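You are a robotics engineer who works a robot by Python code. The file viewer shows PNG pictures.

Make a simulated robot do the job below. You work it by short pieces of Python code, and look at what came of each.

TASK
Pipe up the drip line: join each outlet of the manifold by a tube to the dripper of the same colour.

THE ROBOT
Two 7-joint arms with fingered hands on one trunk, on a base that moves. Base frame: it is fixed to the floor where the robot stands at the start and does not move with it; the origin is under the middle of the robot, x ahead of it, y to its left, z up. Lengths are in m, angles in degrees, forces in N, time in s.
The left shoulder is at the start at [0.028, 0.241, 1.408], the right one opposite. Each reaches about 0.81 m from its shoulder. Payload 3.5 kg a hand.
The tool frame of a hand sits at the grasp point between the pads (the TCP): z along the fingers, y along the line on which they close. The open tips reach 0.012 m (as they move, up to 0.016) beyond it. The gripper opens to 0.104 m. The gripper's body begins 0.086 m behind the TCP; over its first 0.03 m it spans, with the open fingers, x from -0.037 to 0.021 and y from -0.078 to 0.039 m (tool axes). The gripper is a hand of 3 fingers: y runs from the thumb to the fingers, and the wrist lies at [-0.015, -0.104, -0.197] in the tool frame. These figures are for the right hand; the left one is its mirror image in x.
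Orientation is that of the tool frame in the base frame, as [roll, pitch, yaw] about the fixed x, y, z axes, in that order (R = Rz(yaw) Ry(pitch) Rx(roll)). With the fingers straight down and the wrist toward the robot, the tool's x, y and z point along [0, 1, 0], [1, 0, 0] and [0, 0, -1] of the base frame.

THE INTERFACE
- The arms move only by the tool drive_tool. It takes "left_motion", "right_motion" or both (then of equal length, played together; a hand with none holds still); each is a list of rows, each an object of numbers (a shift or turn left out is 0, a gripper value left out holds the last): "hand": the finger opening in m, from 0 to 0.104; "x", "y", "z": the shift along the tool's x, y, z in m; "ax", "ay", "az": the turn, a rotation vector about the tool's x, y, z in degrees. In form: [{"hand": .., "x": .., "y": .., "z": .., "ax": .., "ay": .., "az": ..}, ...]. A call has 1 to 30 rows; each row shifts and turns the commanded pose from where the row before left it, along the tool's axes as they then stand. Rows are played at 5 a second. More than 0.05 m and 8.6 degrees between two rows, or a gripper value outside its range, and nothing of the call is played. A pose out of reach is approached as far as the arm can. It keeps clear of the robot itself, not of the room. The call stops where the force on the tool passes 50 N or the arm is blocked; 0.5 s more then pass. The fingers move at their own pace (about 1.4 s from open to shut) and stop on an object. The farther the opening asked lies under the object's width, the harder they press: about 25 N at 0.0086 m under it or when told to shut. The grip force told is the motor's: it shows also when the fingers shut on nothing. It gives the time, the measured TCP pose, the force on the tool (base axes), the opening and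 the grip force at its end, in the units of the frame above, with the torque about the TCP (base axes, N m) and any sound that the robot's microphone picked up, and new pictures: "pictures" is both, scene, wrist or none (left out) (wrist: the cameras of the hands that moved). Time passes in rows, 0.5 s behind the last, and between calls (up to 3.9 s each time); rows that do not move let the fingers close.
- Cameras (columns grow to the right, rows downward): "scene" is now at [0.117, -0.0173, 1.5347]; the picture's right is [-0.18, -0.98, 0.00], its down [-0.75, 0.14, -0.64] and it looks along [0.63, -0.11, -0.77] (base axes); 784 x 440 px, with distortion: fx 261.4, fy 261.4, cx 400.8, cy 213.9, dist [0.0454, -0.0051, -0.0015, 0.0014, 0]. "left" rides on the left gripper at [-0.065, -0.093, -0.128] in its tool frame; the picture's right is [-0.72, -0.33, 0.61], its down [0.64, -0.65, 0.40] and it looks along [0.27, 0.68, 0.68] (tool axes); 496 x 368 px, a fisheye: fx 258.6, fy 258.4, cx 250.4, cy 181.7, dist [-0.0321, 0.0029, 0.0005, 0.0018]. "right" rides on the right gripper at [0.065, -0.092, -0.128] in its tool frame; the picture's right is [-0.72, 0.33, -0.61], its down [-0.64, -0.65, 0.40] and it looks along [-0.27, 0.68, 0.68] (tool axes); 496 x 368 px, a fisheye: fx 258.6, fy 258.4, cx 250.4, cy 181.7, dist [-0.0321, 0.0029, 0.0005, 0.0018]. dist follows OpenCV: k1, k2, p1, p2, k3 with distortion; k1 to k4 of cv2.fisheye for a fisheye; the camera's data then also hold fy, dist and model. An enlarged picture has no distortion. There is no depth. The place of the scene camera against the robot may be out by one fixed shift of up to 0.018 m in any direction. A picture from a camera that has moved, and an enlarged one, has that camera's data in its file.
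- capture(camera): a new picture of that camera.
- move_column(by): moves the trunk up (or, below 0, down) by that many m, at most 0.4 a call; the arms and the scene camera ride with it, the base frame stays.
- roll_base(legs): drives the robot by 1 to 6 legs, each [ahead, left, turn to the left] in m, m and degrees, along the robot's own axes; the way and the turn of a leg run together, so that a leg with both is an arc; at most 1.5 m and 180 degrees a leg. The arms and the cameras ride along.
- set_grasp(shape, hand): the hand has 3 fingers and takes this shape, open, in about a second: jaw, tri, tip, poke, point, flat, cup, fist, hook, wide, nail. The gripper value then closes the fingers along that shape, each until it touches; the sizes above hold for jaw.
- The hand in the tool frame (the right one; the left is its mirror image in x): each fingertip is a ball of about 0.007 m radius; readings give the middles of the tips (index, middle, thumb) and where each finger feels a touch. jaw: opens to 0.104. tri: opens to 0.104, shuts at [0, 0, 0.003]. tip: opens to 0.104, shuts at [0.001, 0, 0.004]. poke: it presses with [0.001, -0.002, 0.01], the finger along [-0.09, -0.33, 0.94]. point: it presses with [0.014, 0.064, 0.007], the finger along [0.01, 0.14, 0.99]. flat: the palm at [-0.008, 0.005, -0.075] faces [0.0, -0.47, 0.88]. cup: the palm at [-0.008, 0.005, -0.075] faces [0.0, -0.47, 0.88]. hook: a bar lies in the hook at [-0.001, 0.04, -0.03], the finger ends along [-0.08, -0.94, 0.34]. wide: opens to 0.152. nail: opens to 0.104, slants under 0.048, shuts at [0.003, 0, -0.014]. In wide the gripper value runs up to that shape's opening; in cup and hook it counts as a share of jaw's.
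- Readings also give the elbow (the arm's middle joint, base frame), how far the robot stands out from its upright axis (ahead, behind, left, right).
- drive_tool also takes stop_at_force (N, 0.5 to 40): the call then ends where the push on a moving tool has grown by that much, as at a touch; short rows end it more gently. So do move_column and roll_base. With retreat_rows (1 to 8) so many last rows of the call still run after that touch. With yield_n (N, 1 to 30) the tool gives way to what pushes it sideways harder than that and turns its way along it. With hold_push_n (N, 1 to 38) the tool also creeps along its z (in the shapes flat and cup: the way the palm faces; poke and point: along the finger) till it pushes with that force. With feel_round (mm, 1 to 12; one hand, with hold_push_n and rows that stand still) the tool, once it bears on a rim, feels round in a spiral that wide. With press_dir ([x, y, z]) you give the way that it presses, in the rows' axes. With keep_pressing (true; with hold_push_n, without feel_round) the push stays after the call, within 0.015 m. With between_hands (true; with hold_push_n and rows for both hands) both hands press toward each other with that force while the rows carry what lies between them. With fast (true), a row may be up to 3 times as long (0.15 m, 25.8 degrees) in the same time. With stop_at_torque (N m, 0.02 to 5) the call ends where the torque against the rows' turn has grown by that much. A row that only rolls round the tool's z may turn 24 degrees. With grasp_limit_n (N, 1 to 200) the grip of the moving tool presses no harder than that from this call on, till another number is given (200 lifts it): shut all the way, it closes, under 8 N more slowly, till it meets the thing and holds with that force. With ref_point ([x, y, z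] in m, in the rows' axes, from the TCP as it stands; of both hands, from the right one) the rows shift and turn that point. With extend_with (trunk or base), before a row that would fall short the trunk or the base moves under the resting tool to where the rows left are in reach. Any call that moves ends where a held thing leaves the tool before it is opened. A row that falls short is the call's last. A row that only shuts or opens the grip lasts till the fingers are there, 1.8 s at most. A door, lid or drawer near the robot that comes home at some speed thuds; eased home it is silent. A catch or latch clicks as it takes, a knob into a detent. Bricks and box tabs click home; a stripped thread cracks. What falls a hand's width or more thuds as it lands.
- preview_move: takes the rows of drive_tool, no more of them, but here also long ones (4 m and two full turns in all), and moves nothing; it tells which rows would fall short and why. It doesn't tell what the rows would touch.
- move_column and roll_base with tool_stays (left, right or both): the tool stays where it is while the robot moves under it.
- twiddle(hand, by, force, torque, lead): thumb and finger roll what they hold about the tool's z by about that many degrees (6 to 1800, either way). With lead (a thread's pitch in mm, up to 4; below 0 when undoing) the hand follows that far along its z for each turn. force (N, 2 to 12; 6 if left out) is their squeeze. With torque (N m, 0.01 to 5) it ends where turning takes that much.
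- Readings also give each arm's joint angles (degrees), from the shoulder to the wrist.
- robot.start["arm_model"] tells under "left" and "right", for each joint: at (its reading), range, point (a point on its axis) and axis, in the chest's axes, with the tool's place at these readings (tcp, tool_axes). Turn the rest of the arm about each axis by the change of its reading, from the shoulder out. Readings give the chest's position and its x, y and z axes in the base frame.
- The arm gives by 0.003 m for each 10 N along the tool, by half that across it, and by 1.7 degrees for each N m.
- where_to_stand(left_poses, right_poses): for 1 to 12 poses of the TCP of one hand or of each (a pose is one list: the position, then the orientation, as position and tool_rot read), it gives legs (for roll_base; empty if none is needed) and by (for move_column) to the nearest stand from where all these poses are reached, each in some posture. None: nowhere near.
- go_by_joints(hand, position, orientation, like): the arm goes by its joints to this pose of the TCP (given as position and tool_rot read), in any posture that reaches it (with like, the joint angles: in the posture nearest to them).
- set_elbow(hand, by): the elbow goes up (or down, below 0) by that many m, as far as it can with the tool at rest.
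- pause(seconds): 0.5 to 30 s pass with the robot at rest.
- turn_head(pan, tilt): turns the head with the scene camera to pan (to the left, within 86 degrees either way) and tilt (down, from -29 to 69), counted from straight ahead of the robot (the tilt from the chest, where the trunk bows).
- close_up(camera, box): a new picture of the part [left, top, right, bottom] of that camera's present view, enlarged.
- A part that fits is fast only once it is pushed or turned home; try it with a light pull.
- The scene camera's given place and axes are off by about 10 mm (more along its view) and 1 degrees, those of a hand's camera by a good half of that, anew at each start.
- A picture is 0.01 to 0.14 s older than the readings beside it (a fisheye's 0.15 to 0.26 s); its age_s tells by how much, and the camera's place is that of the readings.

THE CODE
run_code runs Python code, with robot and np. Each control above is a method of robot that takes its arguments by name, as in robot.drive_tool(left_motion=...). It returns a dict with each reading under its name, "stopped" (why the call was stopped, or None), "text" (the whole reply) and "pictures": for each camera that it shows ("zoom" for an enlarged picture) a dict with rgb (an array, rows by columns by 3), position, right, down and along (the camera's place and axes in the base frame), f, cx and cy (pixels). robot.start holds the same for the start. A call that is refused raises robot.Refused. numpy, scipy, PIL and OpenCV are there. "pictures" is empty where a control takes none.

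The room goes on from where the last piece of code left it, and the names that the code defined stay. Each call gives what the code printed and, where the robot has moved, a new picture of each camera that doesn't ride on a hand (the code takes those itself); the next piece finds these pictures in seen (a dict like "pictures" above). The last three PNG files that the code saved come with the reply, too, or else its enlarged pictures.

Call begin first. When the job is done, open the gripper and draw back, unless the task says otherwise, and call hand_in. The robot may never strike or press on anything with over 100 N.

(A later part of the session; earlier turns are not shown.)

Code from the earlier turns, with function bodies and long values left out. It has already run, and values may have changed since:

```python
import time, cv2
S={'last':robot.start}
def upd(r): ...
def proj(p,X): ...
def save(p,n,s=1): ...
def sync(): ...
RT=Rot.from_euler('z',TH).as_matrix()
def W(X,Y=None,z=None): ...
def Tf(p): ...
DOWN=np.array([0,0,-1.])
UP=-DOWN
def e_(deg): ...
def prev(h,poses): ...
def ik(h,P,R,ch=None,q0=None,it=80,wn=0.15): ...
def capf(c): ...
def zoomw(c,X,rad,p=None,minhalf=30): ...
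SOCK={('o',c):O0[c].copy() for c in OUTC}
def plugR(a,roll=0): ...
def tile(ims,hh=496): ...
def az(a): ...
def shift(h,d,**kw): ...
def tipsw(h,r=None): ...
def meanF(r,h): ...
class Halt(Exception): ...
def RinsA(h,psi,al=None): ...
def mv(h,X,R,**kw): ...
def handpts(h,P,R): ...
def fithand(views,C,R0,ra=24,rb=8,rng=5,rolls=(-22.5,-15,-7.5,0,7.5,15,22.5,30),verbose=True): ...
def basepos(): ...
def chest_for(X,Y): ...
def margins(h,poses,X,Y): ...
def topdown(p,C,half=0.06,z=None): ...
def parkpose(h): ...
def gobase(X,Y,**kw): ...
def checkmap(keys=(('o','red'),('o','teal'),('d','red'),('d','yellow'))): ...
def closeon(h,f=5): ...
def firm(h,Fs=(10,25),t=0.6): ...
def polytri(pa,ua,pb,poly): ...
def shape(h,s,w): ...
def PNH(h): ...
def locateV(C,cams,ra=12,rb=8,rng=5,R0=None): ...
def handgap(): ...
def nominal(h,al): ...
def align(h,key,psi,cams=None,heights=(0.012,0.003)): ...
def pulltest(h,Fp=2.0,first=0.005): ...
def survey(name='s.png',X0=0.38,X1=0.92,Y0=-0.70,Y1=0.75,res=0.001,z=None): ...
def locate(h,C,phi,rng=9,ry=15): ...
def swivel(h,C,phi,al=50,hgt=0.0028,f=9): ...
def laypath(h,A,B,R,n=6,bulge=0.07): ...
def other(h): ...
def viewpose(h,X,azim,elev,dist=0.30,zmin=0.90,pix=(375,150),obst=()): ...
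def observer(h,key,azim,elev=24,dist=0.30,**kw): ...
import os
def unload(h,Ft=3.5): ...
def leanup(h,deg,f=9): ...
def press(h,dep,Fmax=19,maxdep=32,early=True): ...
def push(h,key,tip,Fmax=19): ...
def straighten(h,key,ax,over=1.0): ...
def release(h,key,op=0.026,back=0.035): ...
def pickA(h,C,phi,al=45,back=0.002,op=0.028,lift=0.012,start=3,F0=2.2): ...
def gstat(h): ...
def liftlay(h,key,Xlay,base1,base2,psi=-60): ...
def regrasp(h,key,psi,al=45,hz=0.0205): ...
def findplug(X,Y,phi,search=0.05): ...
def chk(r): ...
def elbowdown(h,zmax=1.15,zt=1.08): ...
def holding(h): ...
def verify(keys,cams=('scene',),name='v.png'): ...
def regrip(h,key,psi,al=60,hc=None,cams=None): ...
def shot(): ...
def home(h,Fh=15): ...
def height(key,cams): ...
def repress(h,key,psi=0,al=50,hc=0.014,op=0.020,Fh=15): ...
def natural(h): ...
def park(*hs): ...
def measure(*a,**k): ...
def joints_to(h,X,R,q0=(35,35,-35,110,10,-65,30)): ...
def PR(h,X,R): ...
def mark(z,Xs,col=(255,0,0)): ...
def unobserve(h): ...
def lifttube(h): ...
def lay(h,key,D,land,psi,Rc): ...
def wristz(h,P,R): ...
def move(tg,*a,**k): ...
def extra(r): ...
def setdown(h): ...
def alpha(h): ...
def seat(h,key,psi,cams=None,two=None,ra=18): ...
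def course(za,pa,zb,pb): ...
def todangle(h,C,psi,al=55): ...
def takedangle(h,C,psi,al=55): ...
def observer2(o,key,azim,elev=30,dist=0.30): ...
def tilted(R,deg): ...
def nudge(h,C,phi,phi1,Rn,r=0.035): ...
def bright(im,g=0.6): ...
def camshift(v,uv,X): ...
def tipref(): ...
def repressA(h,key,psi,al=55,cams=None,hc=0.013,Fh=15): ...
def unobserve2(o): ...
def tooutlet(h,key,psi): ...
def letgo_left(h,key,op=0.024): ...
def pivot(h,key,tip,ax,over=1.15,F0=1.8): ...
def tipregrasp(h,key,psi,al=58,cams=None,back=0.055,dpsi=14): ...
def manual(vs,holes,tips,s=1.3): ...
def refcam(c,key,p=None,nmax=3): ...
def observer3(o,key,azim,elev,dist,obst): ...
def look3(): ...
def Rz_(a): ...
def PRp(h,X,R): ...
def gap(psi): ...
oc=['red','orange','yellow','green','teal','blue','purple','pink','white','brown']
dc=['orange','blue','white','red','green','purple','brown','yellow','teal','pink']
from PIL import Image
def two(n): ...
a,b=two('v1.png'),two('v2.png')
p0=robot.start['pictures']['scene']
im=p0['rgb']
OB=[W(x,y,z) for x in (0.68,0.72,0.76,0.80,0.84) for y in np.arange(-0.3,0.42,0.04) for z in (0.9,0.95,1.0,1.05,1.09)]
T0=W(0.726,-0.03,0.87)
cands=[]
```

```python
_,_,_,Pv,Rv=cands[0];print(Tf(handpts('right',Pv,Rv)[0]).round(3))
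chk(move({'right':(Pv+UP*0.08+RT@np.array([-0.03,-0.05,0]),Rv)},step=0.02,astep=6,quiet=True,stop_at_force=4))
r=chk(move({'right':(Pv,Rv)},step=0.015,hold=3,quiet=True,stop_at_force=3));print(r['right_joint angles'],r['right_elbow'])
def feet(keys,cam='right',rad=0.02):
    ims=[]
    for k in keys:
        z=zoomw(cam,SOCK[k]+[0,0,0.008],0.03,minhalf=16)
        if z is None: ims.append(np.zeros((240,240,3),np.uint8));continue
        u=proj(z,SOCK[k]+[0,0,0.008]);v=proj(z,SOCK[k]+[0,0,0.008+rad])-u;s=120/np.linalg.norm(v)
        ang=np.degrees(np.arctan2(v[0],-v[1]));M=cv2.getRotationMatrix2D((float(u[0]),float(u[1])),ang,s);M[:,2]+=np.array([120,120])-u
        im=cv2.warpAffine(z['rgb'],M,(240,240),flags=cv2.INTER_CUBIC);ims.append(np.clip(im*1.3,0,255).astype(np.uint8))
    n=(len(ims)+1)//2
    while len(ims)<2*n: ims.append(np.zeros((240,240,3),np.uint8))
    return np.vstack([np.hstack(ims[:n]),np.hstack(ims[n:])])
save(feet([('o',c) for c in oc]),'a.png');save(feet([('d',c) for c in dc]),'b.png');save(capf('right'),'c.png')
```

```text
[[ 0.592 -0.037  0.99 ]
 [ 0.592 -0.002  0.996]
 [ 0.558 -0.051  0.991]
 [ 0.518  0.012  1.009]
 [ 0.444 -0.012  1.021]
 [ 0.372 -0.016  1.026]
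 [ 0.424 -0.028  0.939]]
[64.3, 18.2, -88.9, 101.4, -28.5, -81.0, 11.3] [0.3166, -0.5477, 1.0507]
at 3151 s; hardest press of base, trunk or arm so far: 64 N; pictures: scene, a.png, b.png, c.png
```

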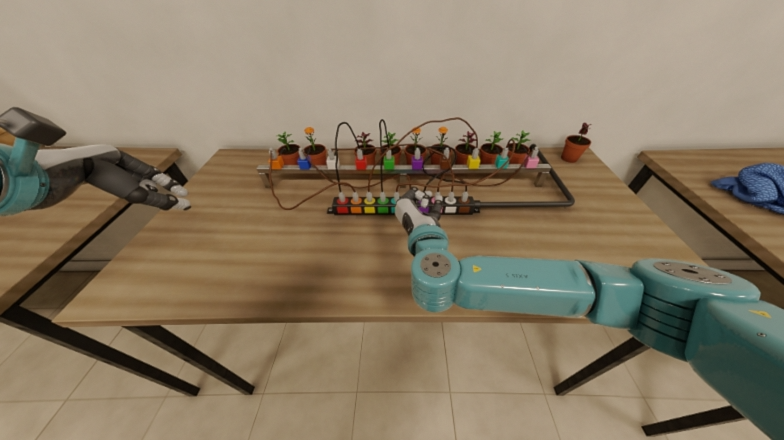

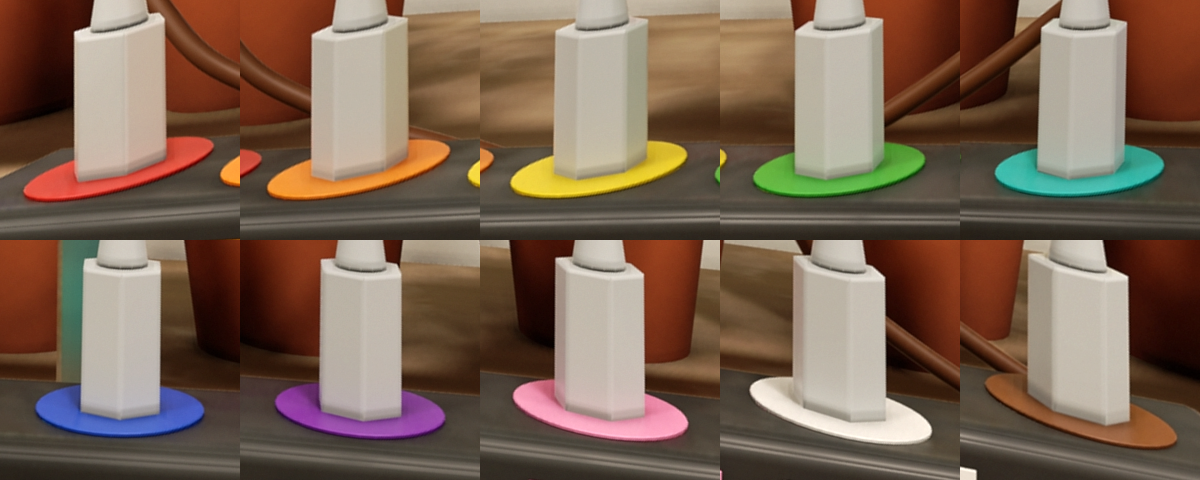

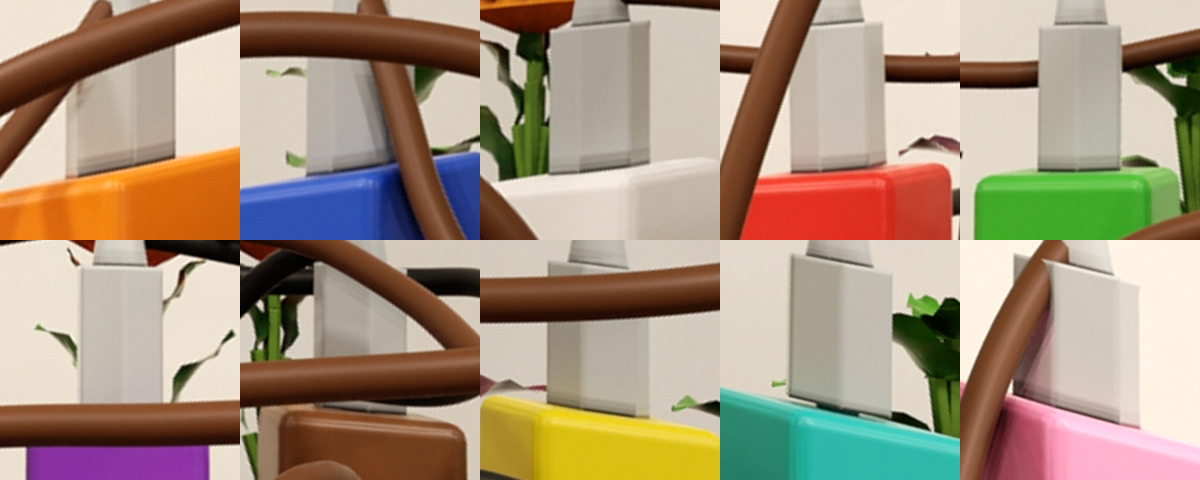

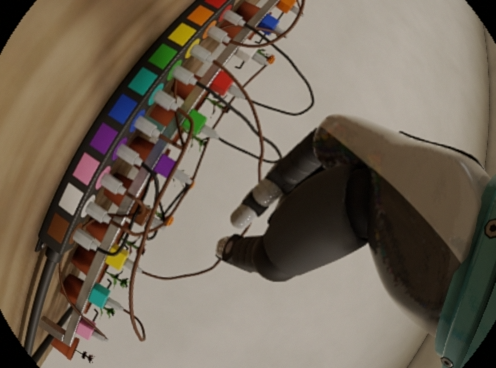

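```python
ks=[('d','purple'),('d','brown'),('d','yellow'),('d','teal'),('d','pink'),('d','green')]
chk(move({'right':(Pv+RT@np.array([0.0,-0.10,-0.006]),Rv)},step=0.015,hold=3,quiet=True,stop_at_force=3))
save(cv2.resize(feet(ks,rad=0.012),None,fx=1.5,fy=1.5,interpolation=cv2.INTER_CUBIC),'a.png')
chk(move({'right':(Pv+RT@np.array([0.0,0.0,-0.006]),Rv)},step=0.015,quiet=True,stop_at_force=3))
r=chk(move({'right':(Pv+RT@np.array([0.0,0.02,-0.058]),Rv)},step=0.008,hold=3,quiet=True,stop_at_force=2));print(r['right_elbow'],Tf(capf('right')['position']))
save(feet([('o',c) for c in oc],rad=0.016),'b.png')
```

```text
[0.3095, -0.5201, 1.0316] [ 0.4343 -0.0107  0.8853]
at 3163 s; hardest press of base, trunk or arm so far: 64 N; pictures: scene, a.png, b.png
```

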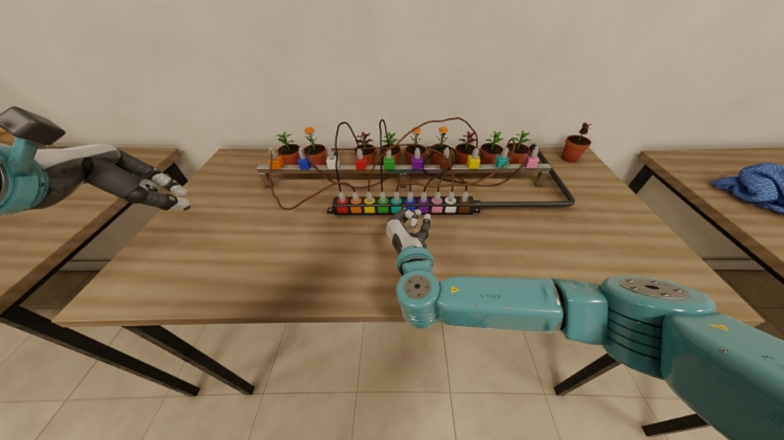

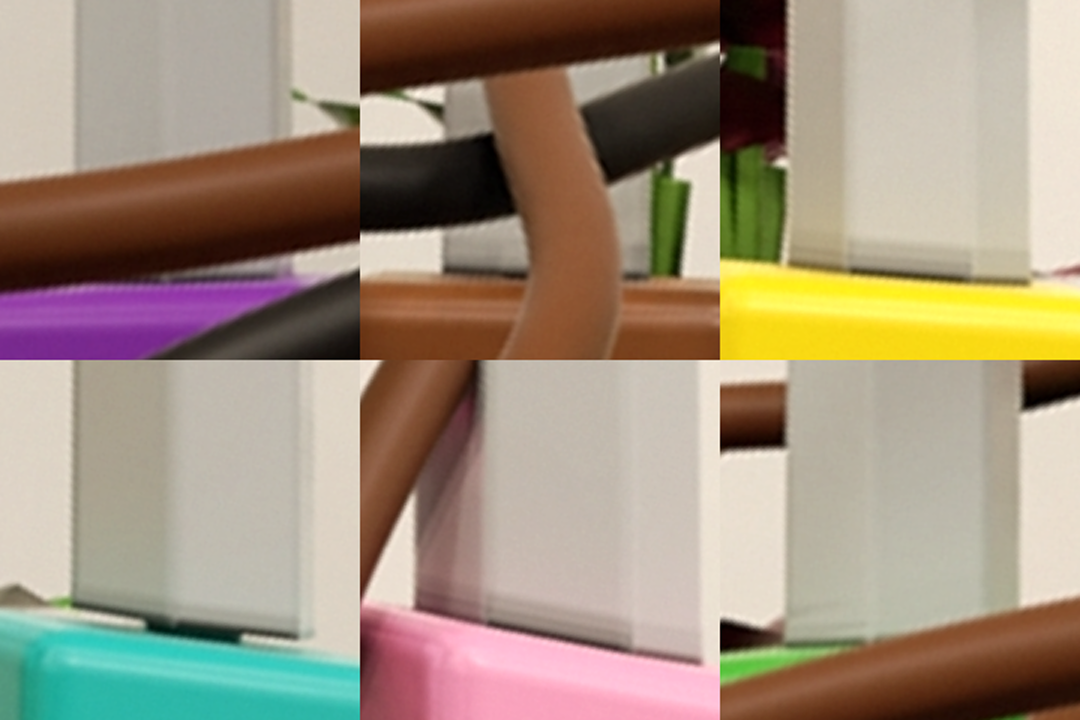

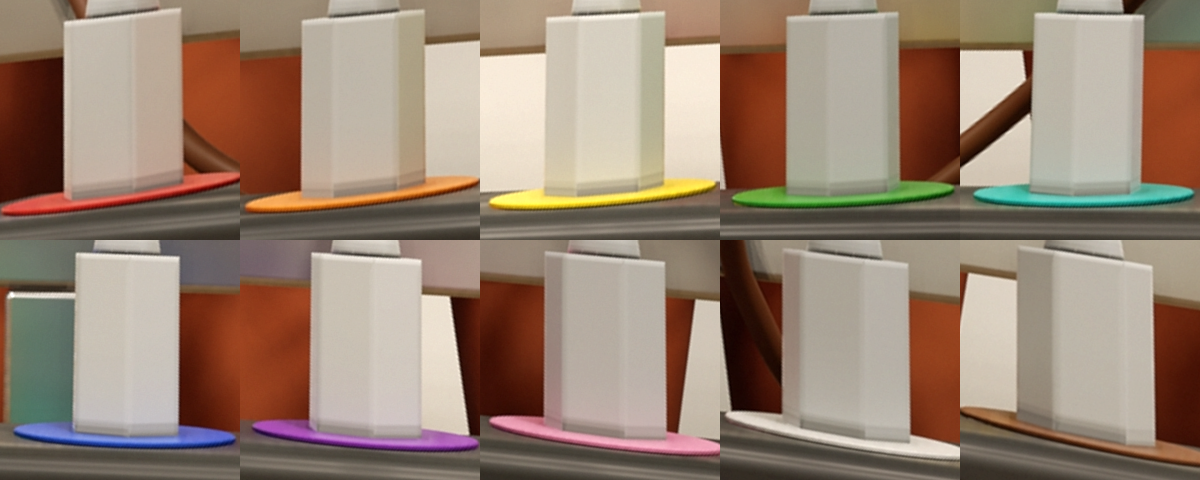

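```python
chk(move({'right':(Pv+RT@np.array([-0.02,-0.08,0.10]),Rv)},step=0.015,quiet=True,stop_at_force=3))
X,Rk=parkpose('right');t=prev('right',[(X+UP*0.05,Rk)]);print(t[:80])
joints_to('right',X+UP*0.05,Rk,q0=[0,65,30,125,70,-78,55])
gobase(0.12,-0.27)
save(zoomw('scene',W(0.80,-0.25,0.94),0.12),'a.png')
```

```text
every row is in reach
right fingertips at the last pose, as now bent (base frame
by joints [1.2, 75.4, 34.5, 125.2, 79.0, -80.4, 56.6] elbow z 1.1481
base (array([ 0.1204, -0.271 ]), 0.09999999999999964) None []
at 3177 s; hardest press of base, trunk or arm so far: 64 N; pictures: scene, a.png
```

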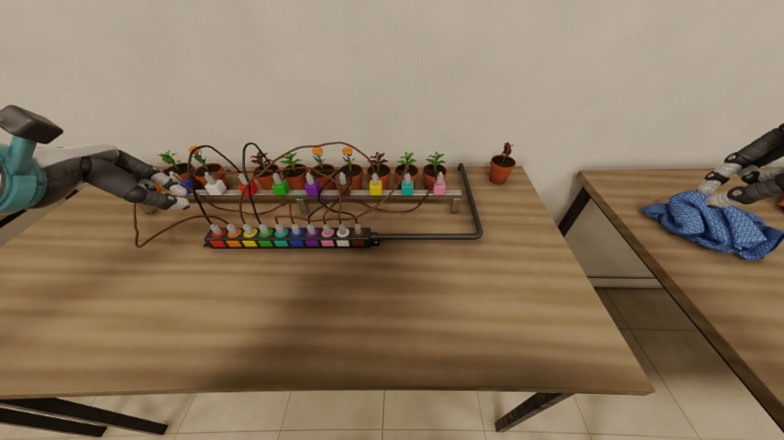

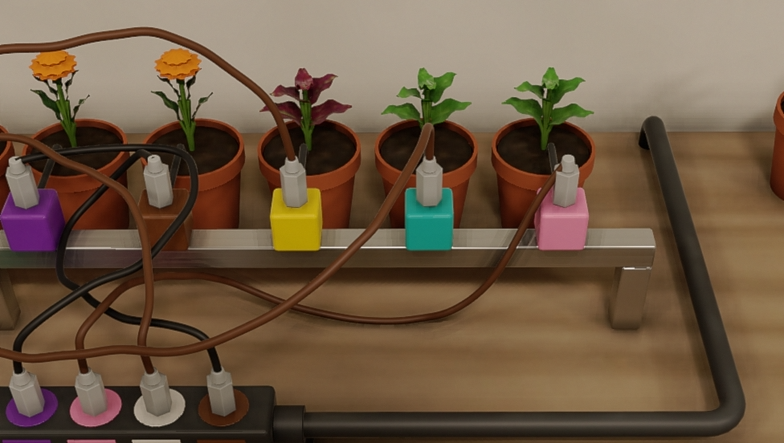

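```python
h='right';key=('d','teal');psi=62;al=55
chk(shift('left',RT@np.array([-0.02,0.06,0.03]),step=0.02,quiet=True,stop_at_force=4))
gobase(0.14,-0.13)
Rl=RinsA(h,psi,al);X=SOCK[key]+[0,0,0.013+0.0035]
shape(h,'tip',0.022)
print(np.round(margins(h,[PRp(h,X-e_(psi)*0.16+UP*0.13,Rl),PRp(h,X,Rl)],*basepos()[0][:2])))
t=prev(h,[PRp(h,X-e_(psi)*0.16+UP*0.13,Rl),PRp(h,X,Rl)]);print(t[:100])
if 'every row' in t:
    mv(h,X-e_(psi)*0.16+UP*0.13,Rl,step=0.02,astep=5,stop_at_force=4)
    mv(h,X-e_(psi)*0.06+UP*0.05,Rl,step=0.015,stop_at_force=3)
    mv(h,X-e_(psi)*0.03+UP*0.015,Rl,step=0.01,hold=3,stop_at_force=2);gstat(h)
    vs=[zoomw(c,X,0.036,minhalf=22) for c in [h,'scene']]
    Cp,Rp=fithand(vs,SOCK[key]+[0,0,0.013],plugR(DOWN),ra=0,rb=0,rng=4,rolls=(-20,0,20),verbose=False);save(tile(S['ovs'],300),'b.png')
    print('plug rel',((Cp-SOCK[key])@RT*1000).round(1),'vertex az',round(az(Rp[:,1])%60))
    save(tile([zoomw('scene',X,0.09)['rgb'],capf(h)['rgb']],440),'a.png')
```

```text
base (array([ 0.1362, -0.1319]), 0.2999999999999998) None []
[42. 46.]
every row is in reach
right fingertips at the last pose, as now bent (base frame): [[0.853, -0.594, 
t=3200.1 stopped=None
 right p=[0.8104, -0.6222, 0.9779] rot=[179.9, -35.0, 56.5] F=[0.7, -1.0, 0.2] T=[0.08, 0.03, 0.02] w=0.0206 g=0.1 err [ -9.4 -12.7  18.8] ['right hand out of reach, approached as far as the arm can: row 3 (row 3: joint 1, 2 at its end (1 is at the shoulder); short by 0.004 m and 0.0 degrees)']
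Traceback (most recent call last):
  File "code260", line 11, in <module>
    mv(h,X-e_(psi)*0.03+UP*0.015,Rl,step=0.01,hold=3,stop_at_force=2);gstat(h)
    ~~^^^^^^^^^^^^^^^^^^^^^^^^^^^^^^^^^^^^^^^^^^^^^^^^^^^^^^^^^^^^^^^
  File "code32", line 5, in mv
    kw.setdefault('quiet',True);return chk(move({h:(np.array(X)-R@PNH(h),R)},**kw))
                                       ~~~^^^^^^^^^^^^^^^^^^^^^^^^^^^^^^^^^^^^^^^^^
  File "code77", line 4, in chk
    if 'out of reach' in r['text'] or 'cut short' in r['text']: raise Halt('fell short: '+str(extra(r)))
                                                                ^^^^^^^^^^^^^^^^^^^^^^^^^^^^^^^^^^^^^^^^
Halt: fell short: ['right hand out of reach, approached as far as the arm can: row 3 (row 3: joint 1, 2 at its end (1 is at the shoulder); short by 0.004 m and 0.0 degrees)']
at 3200 s; hardest press of base, trunk or arm so far: 64 N; pictures: scene
```

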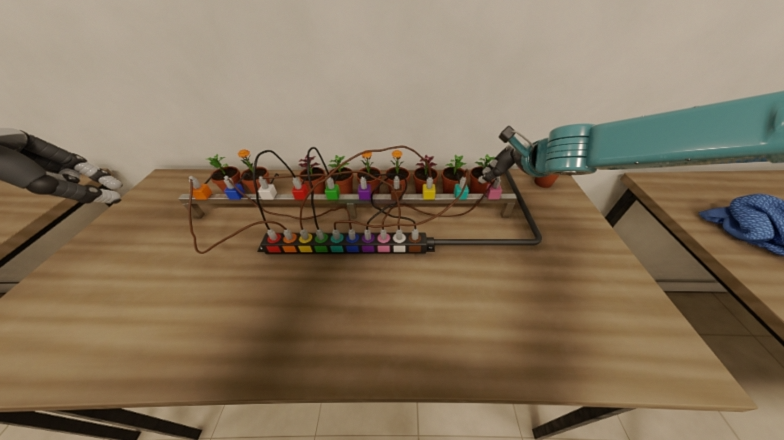

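```python
sync();print(S['last']['right_joint angles'],S['last']['right_elbow'])
mv(h,X-e_(psi)*0.07+UP*0.06,Rl,step=0.012,stop_at_force=3)
mv(h,W(0.66,-0.42,1.10),Rl,step=0.02,stop_at_force=4)
print(S['last']['right_joint angles'],S['last']['right_elbow'])
P_,R_=PRp(h,W(0.68,-0.42,1.10),Rl);print(ik(h,P_,R_,q0=[55,40,-40,100,35,-70,80.]))
joints_to(h,W(0.68,-0.42,1.10),Rl,q0=[55,40,-40,100,35,-70,80.])
```

```text
[-66.8, 146.5, 47.4, 84.9, 48.8, -27.5, 128.5] [0.4415, -0.7925, 1.2638]
[-22.5, 110.4, 29.3, 122.8, 66.0, -41.4, 102.3] [0.2516, -0.8994, 1.3]
(array([ 63.1513,  69.7004, -40.6616, 118.4283,  60.8203, -68.9193,  83.8443]), np.float64(1.8788212466438866e-16), np.float64(25.571709686792133), array([ 0.2851, -0.9008,  1.1596]))
by joints [62.5, 69.5, -40.4, 118.2, 60.7, -68.6, 83.7] elbow z 1.1592
at 3213 s; hardest press of base, trunk or arm so far: 64 N; pictures: scene
```

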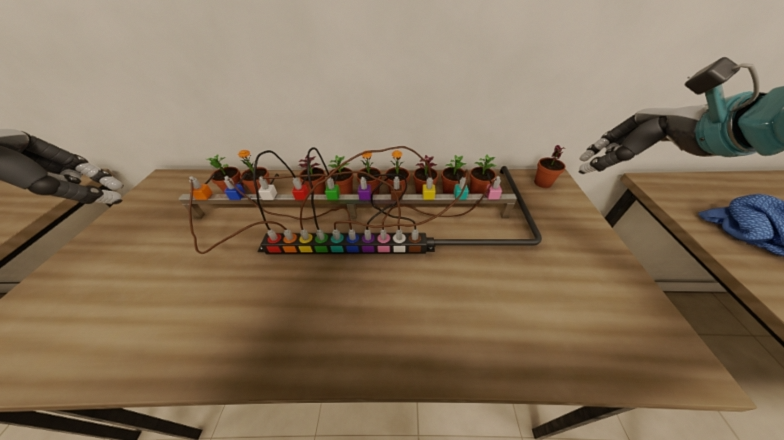

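```python
mv(h,X-e_(psi)*0.06+UP*0.05,Rl,step=0.015,stop_at_force=3)
mv(h,X-e_(psi)*0.03+UP*0.015,Rl,step=0.01,hold=3,stop_at_force=2);gstat(h)
vs=[zoomw(c,X,0.036,minhalf=22) for c in [h,'scene']]
Cp,Rp=fithand(vs,SOCK[key]+[0,0,0.013],plugR(DOWN),ra=0,rb=0,rng=4,rolls=(-20,0,20),verbose=False);save(tile(S['ovs'],300),'b.png')
print('plug rel',((Cp-SOCK[key])@RT*1000).round(1),'vertex az',round(az(Rp[:,1])%60))
save(tile([zoomw('scene',X,0.09)['rgb'],capf(h)['rgb']],440),'a.png')
```

```text
right grip 0.0206 0.1 None [64.5, 32.6, -55.4, 80.6, 35.3, -56.5, 82.9]
plug rel [ 0.1 -0.1 12.1] vertex az 32
at 3224 s; hardest press of base, trunk or arm so far: 64 N; pictures: scene, b.png, a.png
```

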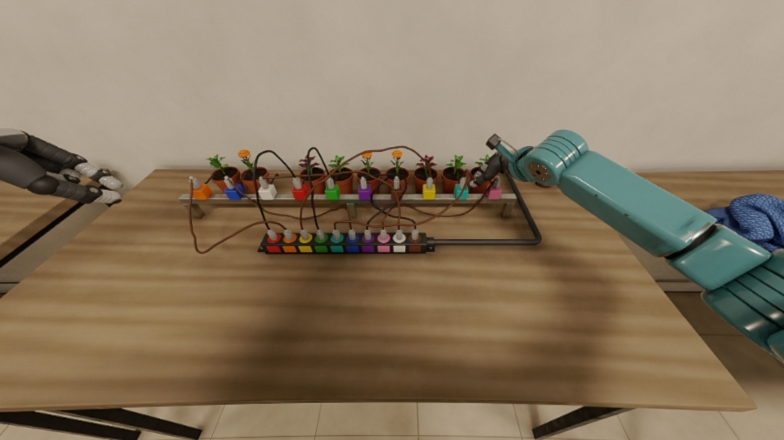

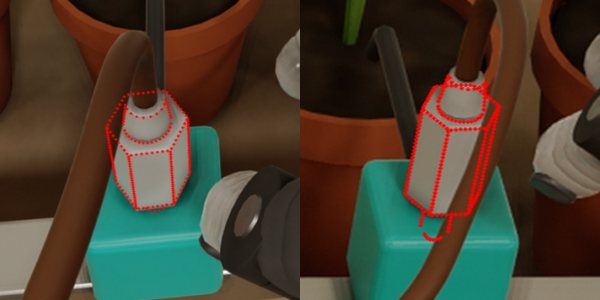

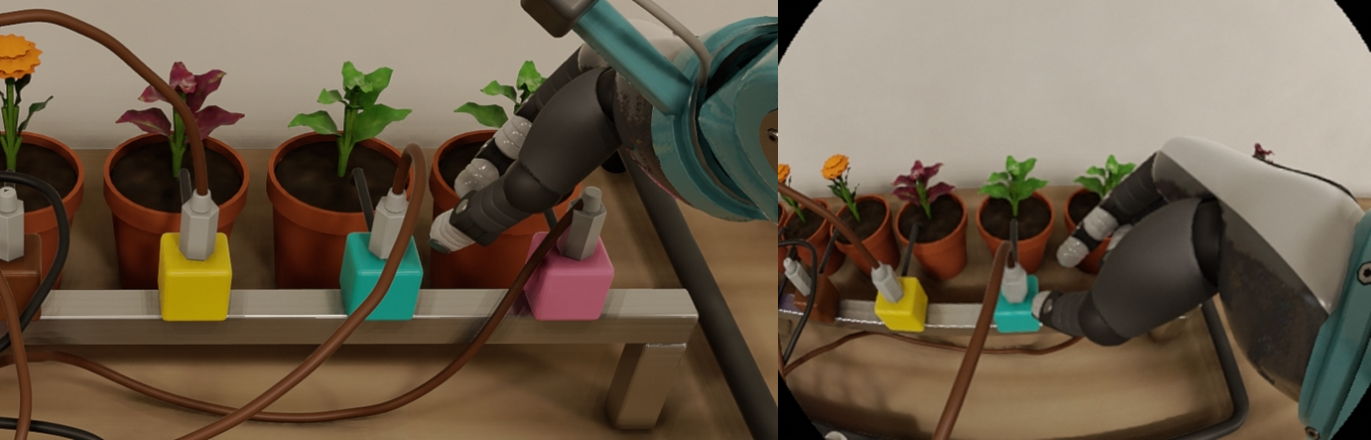

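```python
psi=77;Rl=RinsA(h,psi,al)
mv(h,X-e_(psi)*0.03+UP*0.015,Rl,step=0.008,astep=3,stop_at_force=2)
mv(h,X-e_(psi)*0.012+UP*0.004,Rl,step=0.006,stop_at_force=2);mv(h,X,Rl,step=0.004,hold=3,k=0.1,stop_at_force=2);gstat(h);print(meanF(S['last'],h),Tf(tipsw(h)).round(4),Tf(SOCK[key]))
save(tile([zoomw('scene',X,0.06)['rgb'],zoomw(h,X,0.06)['rgb']],440),'a.png')
```

```text
right grip 0.0206 0.2 None [67.1, 28.3, -56.4, 67.0, 53.4, -46.3, 56.6]
[ 0.04  0.02 -0.19] [[ 0.8544 -0.2778  0.9402]
 [ 0.8259 -0.3088  0.9769]
 [ 0.8196 -0.2704  0.9411]] [ 0.8373 -0.2728  0.9254]
at 3229 s; hardest press of base, trunk or arm so far: 64 N; pictures: scene, a.png
```

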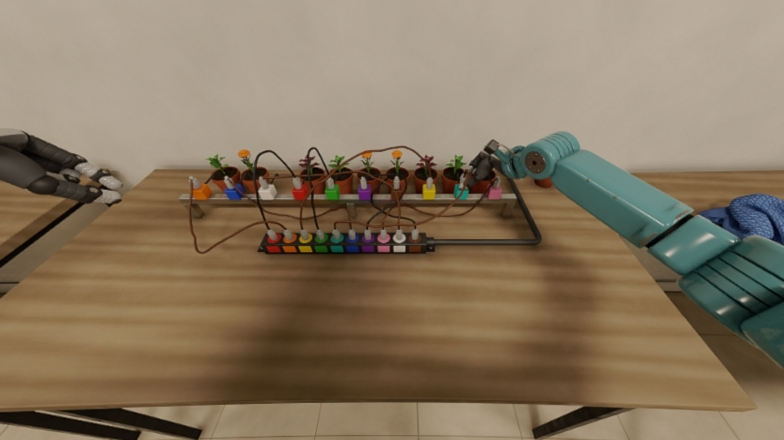

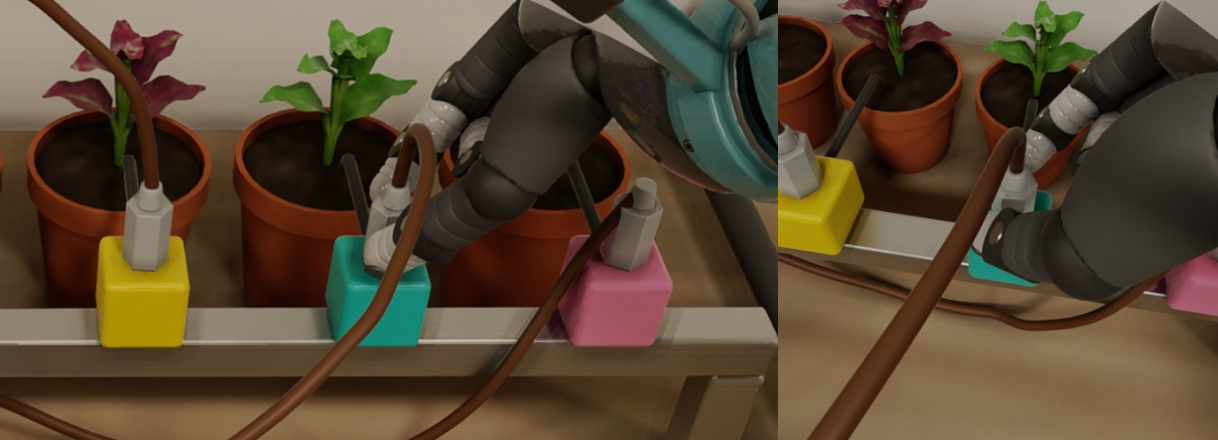

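```python
mv(h,X+UP*0.001+e_(psi)*0.001,Rl,step=0.004,hold=1,k=0)
closeon(h,6);r=firm(h,(25,),t=0.4)
if not holding(h): raise Halt('regrasp missed')
sn=press(h,6,early=False,Fmax=15);home(h,15);print(S['last'].get('right_touch'),Tf(tipsw(h)).round(4))
save(tile([zoomw('scene',X,0.04)['rgb'],zoomw(h,X,0.04)['rgb']],400),'b.png')
unload(h,5)
upd(robot.drive_tool(right_motion=[{'hand':0.021}],grasp_limit_n=5))
chk(shift(h,-e_(psi)*0.03+UP*0.015,step=0.007,quiet=True,stop_at_force=2))
chk(shift(h,-e_(55)*0.05+UP*0.06,step=0.012,quiet=True,stop_at_force=2))
mv(h,W(0.66,-0.42,1.10),RinsA(h,62,55),step=0.02,hold=2,stop_at_force=4)
height(key,['scene']);verify([('d','yellow'),('d','teal'),('d','pink')],['scene'])
```

```text
closed 0.0096 6.2 [-0.99  0.1   0.2 ] [[0.0011, 0.011, 0.0036], [-0.0084, -0.0028, -0.0534], [0.0004, -0.0128, 0.0031]] [[0.0002, 0.0072, 0.0032], None, [0.0011, -0.0081, 0.0042]]
  firm 25 0.0076 25.2 [[-0.0007, 0.0064, 0.003], None, [0.0008, -0.0086, 0.004]]
8:1.4(-1,0) 10:4.3(-1,0) 12:6.1(-1,-0) 13:7.7(-1,-1) 14:8.5(-0,-0) 16:11.1(-2,-1) 18:11.9(-1,-0) 19:12.9(-0,-1) 20:14.9(-1,-2) 22:17.2(-1,-1) grip 24.9
home at 17.23
[[0.0014, 0.0062, 0.0034], None, [0.0019, -0.0078, 0.0033]] [[ 0.8479 -0.2742  0.9386]
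 [ 0.8272 -0.3139  0.9839]
 [ 0.8273 -0.2694  0.9395]]
unloaded [1.6269 0.5212 3.97  ] [[0.0016, 0.0057, 0.0029], None, [0.001, -0.0074, 0.0033]]
('d', 'teal') centre height [('scene', 12.2, False)]
('d', 'yellow') centre height 12; ('d', 'teal') centre height 13; ('d', 'pink') centre height 12;
at 3257 s; hardest press of base, trunk or arm so far: 64 N; pictures: scene, b.png, v.png
```

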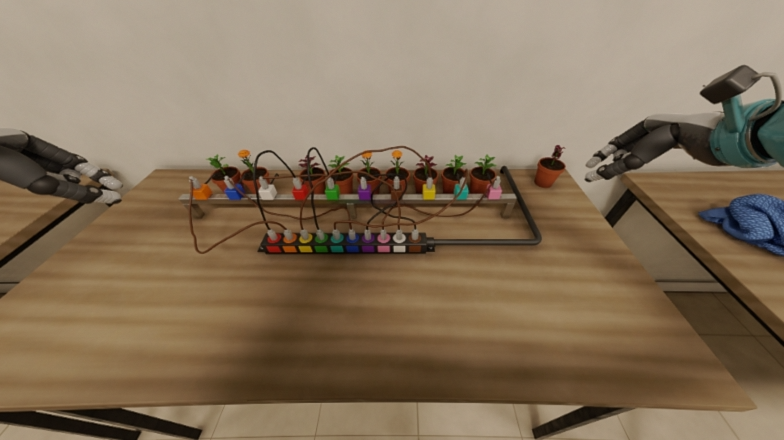

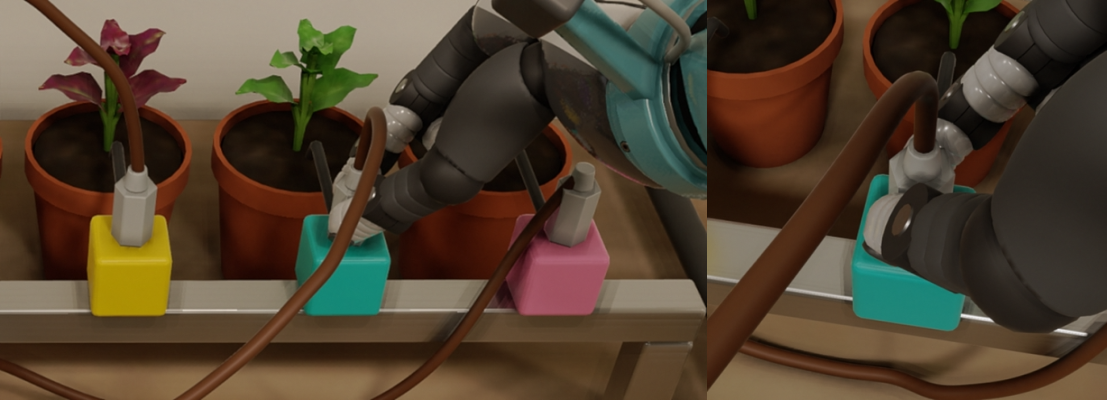

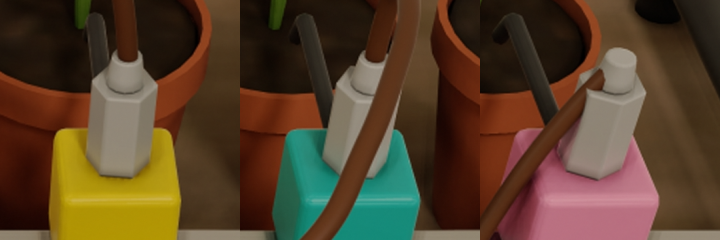

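```python
mv(h,W(0.60,-0.42,1.10),RinsA(h,62,55),step=0.02,stop_at_force=4)
gobase(0.0,0.02)
t=prev('right',[(Pv+UP*0.08+RT@np.array([-0.03,-0.12,0]),Rv),(Pv+RT@np.array([0,-0.10,-0.006]),Rv)]);print(t[:100])
if 'every row' in t:
    r=chk(move({'right':(Pv+UP*0.08+RT@np.array([-0.03,-0.12,0]),Rv)},step=0.02,astep=6,quiet=True,stop_at_force=4));print(r['right_joint angles'],r['right_elbow'])
    assert r['right_elbow'][2]>1.0
    r=chk(move({'right':(Pv+RT@np.array([0.0,-0.10,-0.006]),Rv)},step=0.015,hold=3,quiet=True,stop_at_force=3));print(r['right_joint angles'],r['right_elbow'])
    save(cv2.resize(feet(ks,rad=0.012),None,fx=1.3,fy=1.3,interpolation=cv2.INTER_CUBIC),'a.png')
    r=chk(move({'right':(Pv+RT@np.array([0.0,0.05,0.02]),Rv)},step=0.015,hold=3,quiet=True,stop_at_force=3))
    save(feet([('d',c) for c in dc],rad=0.016),'b.png')
```

```text
base (array([0.0051, 0.0237]), -0.10000000000000053) None []
every row is in reach
right fingertips at the last pose, as now bent (base frame): [[0.62, -0.413, 0
[76.5, 45.3, -90.2, 128.4, -16.9, -80.5, 11.0] [0.2737, -0.6623, 1.1265]
[68.3, 37.8, -94.2, 111.8, -28.4, -74.4, 19.4] [0.2798, -0.634, 1.0856]
at 3280 s; hardest press of base, trunk or arm so far: 64 N; pictures: scene, a.png, b.png
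```

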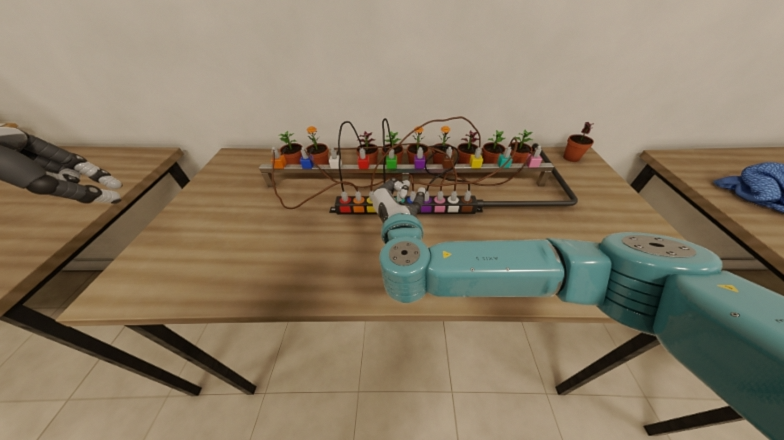

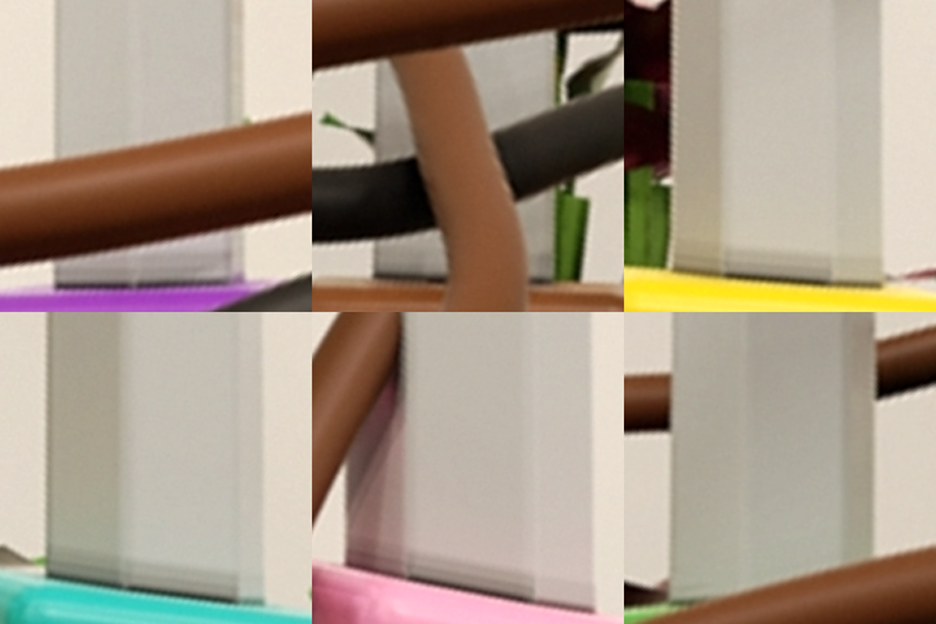

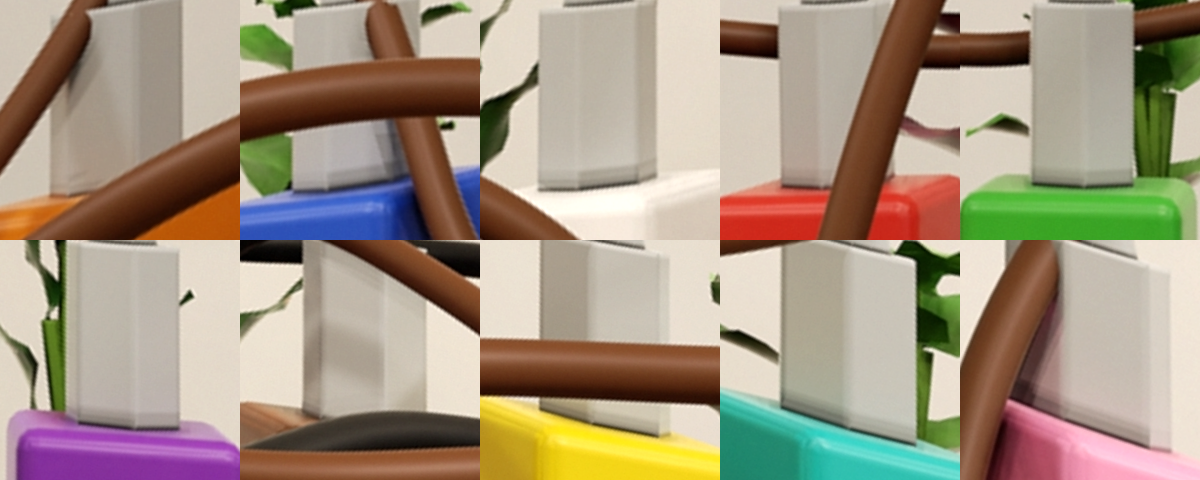

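```python
chk(move({'right':(Pv+RT@np.array([-0.02,-0.10,0.10]),Rv)},step=0.015,quiet=True,stop_at_force=3))
X_,Rk=parkpose('right');joints_to('right',X_+UP*0.05,Rk,q0=[35,65,-10,125,60,-78,60])
upd(robot.drive_tool(left_motion=[{'hand':0.08}],right_motion=[{'hand':0.08}],grasp_limit_n=200))
gobase(0.10,0.02)
upd(robot.pause(seconds=15))
save(zoomw('scene',W(0.79,-0.14,0.93),0.125),'a.png');save(zoomw('scene',W(0.79,0.19,0.93),0.135),'b.png')
for c in oc: print(c,[x[1] for x in height(('o',c),['scene'])+height(('d',c),['scene'])])
```

```text
by joints [0.7, 76.6, 34.3, 124.6, 79.5, -79.3, 56.7] elbow z 1.1533
base (array([0.0933, 0.0209]), -0.10000000000000053) None []
('o', 'red') centre height [('scene', 12.1, True)]
('d', 'red') centre height [('scene', 11.8, False)]
red [12.1, 11.8]
('o', 'orange') centre height [('scene', 11.9, False)]
('d', 'orange') centre height [('scene', 11.8, False)]
orange [11.9, 11.8]
('o', 'yellow') centre height [('scene', 12.0, False)]
('d', 'yellow') centre height [('scene', 12.0, False)]
yellow [12.0, 12.0]
('o', 'green') centre height [('scene', 11.7, False)]
('d', 'green') centre height [('scene', 12.0, False)]
green [11.7, 12.0]
('o', 'teal') centre height [('scene', 11.6, False)]
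('d', 'teal') centre height [('scene', 11.5, False)]
teal [11.6, 11.5]
('o', 'blue') centre height [('scene', 11.9, False)]
('d', 'blue') centre height [('scene', 12.2, False)]
blue [11.9, 12.2]
('o', 'purple') centre height [('scene', 11.6, False)]
('d', 'purple') centre height [('scene', 11.5, False)]
purple [11.6, 11.5]
('o', 'pink') centre height [('scene', 11.5, False)]
('d', 'pink') centre height [('scene', 11.4, False)]
pink [11.5, 11.4]
('o', 'white') centre height [('scene', 11.5, False)]
('d', 'white') centre height [('scene', 11.4, False)]
white [11.5, 11.4]
('o', 'brown') centre height [('scene', 11.8, False)]
('d', 'brown') centre height [('scene', 11.9, False)]
brown [11.8, 11.9]
at 3309 s; hardest press of base, trunk or arm so far: 64 N; pictures: scene, a.png, b.png
```

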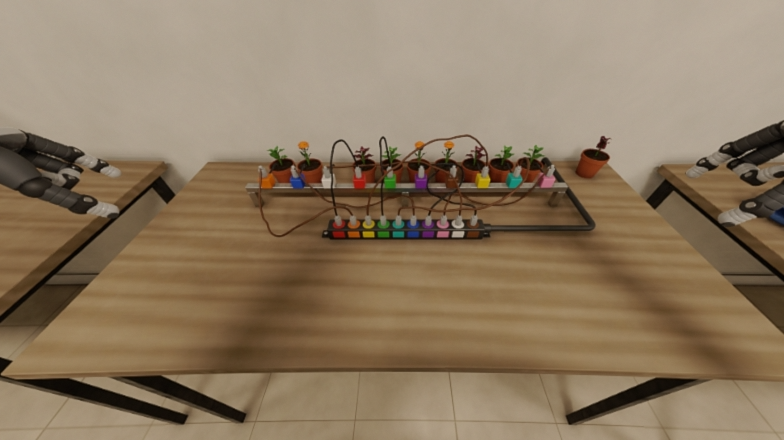

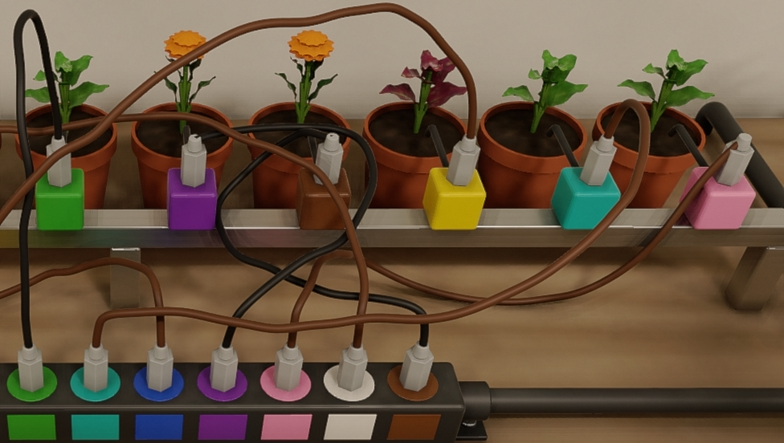

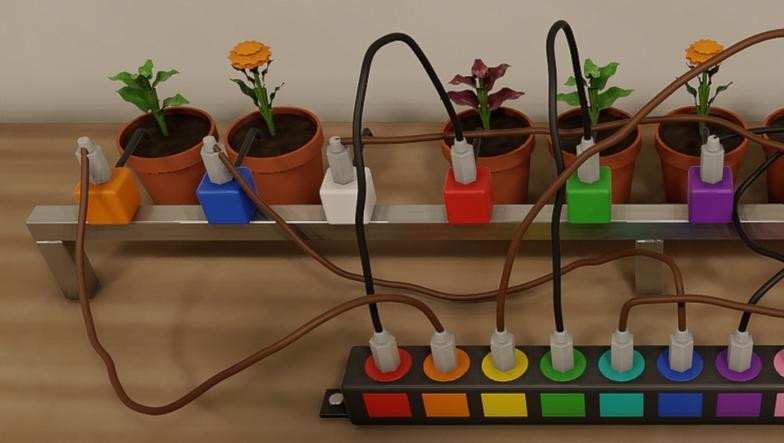

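Request:
hand_in()

```text
Handed in.
```

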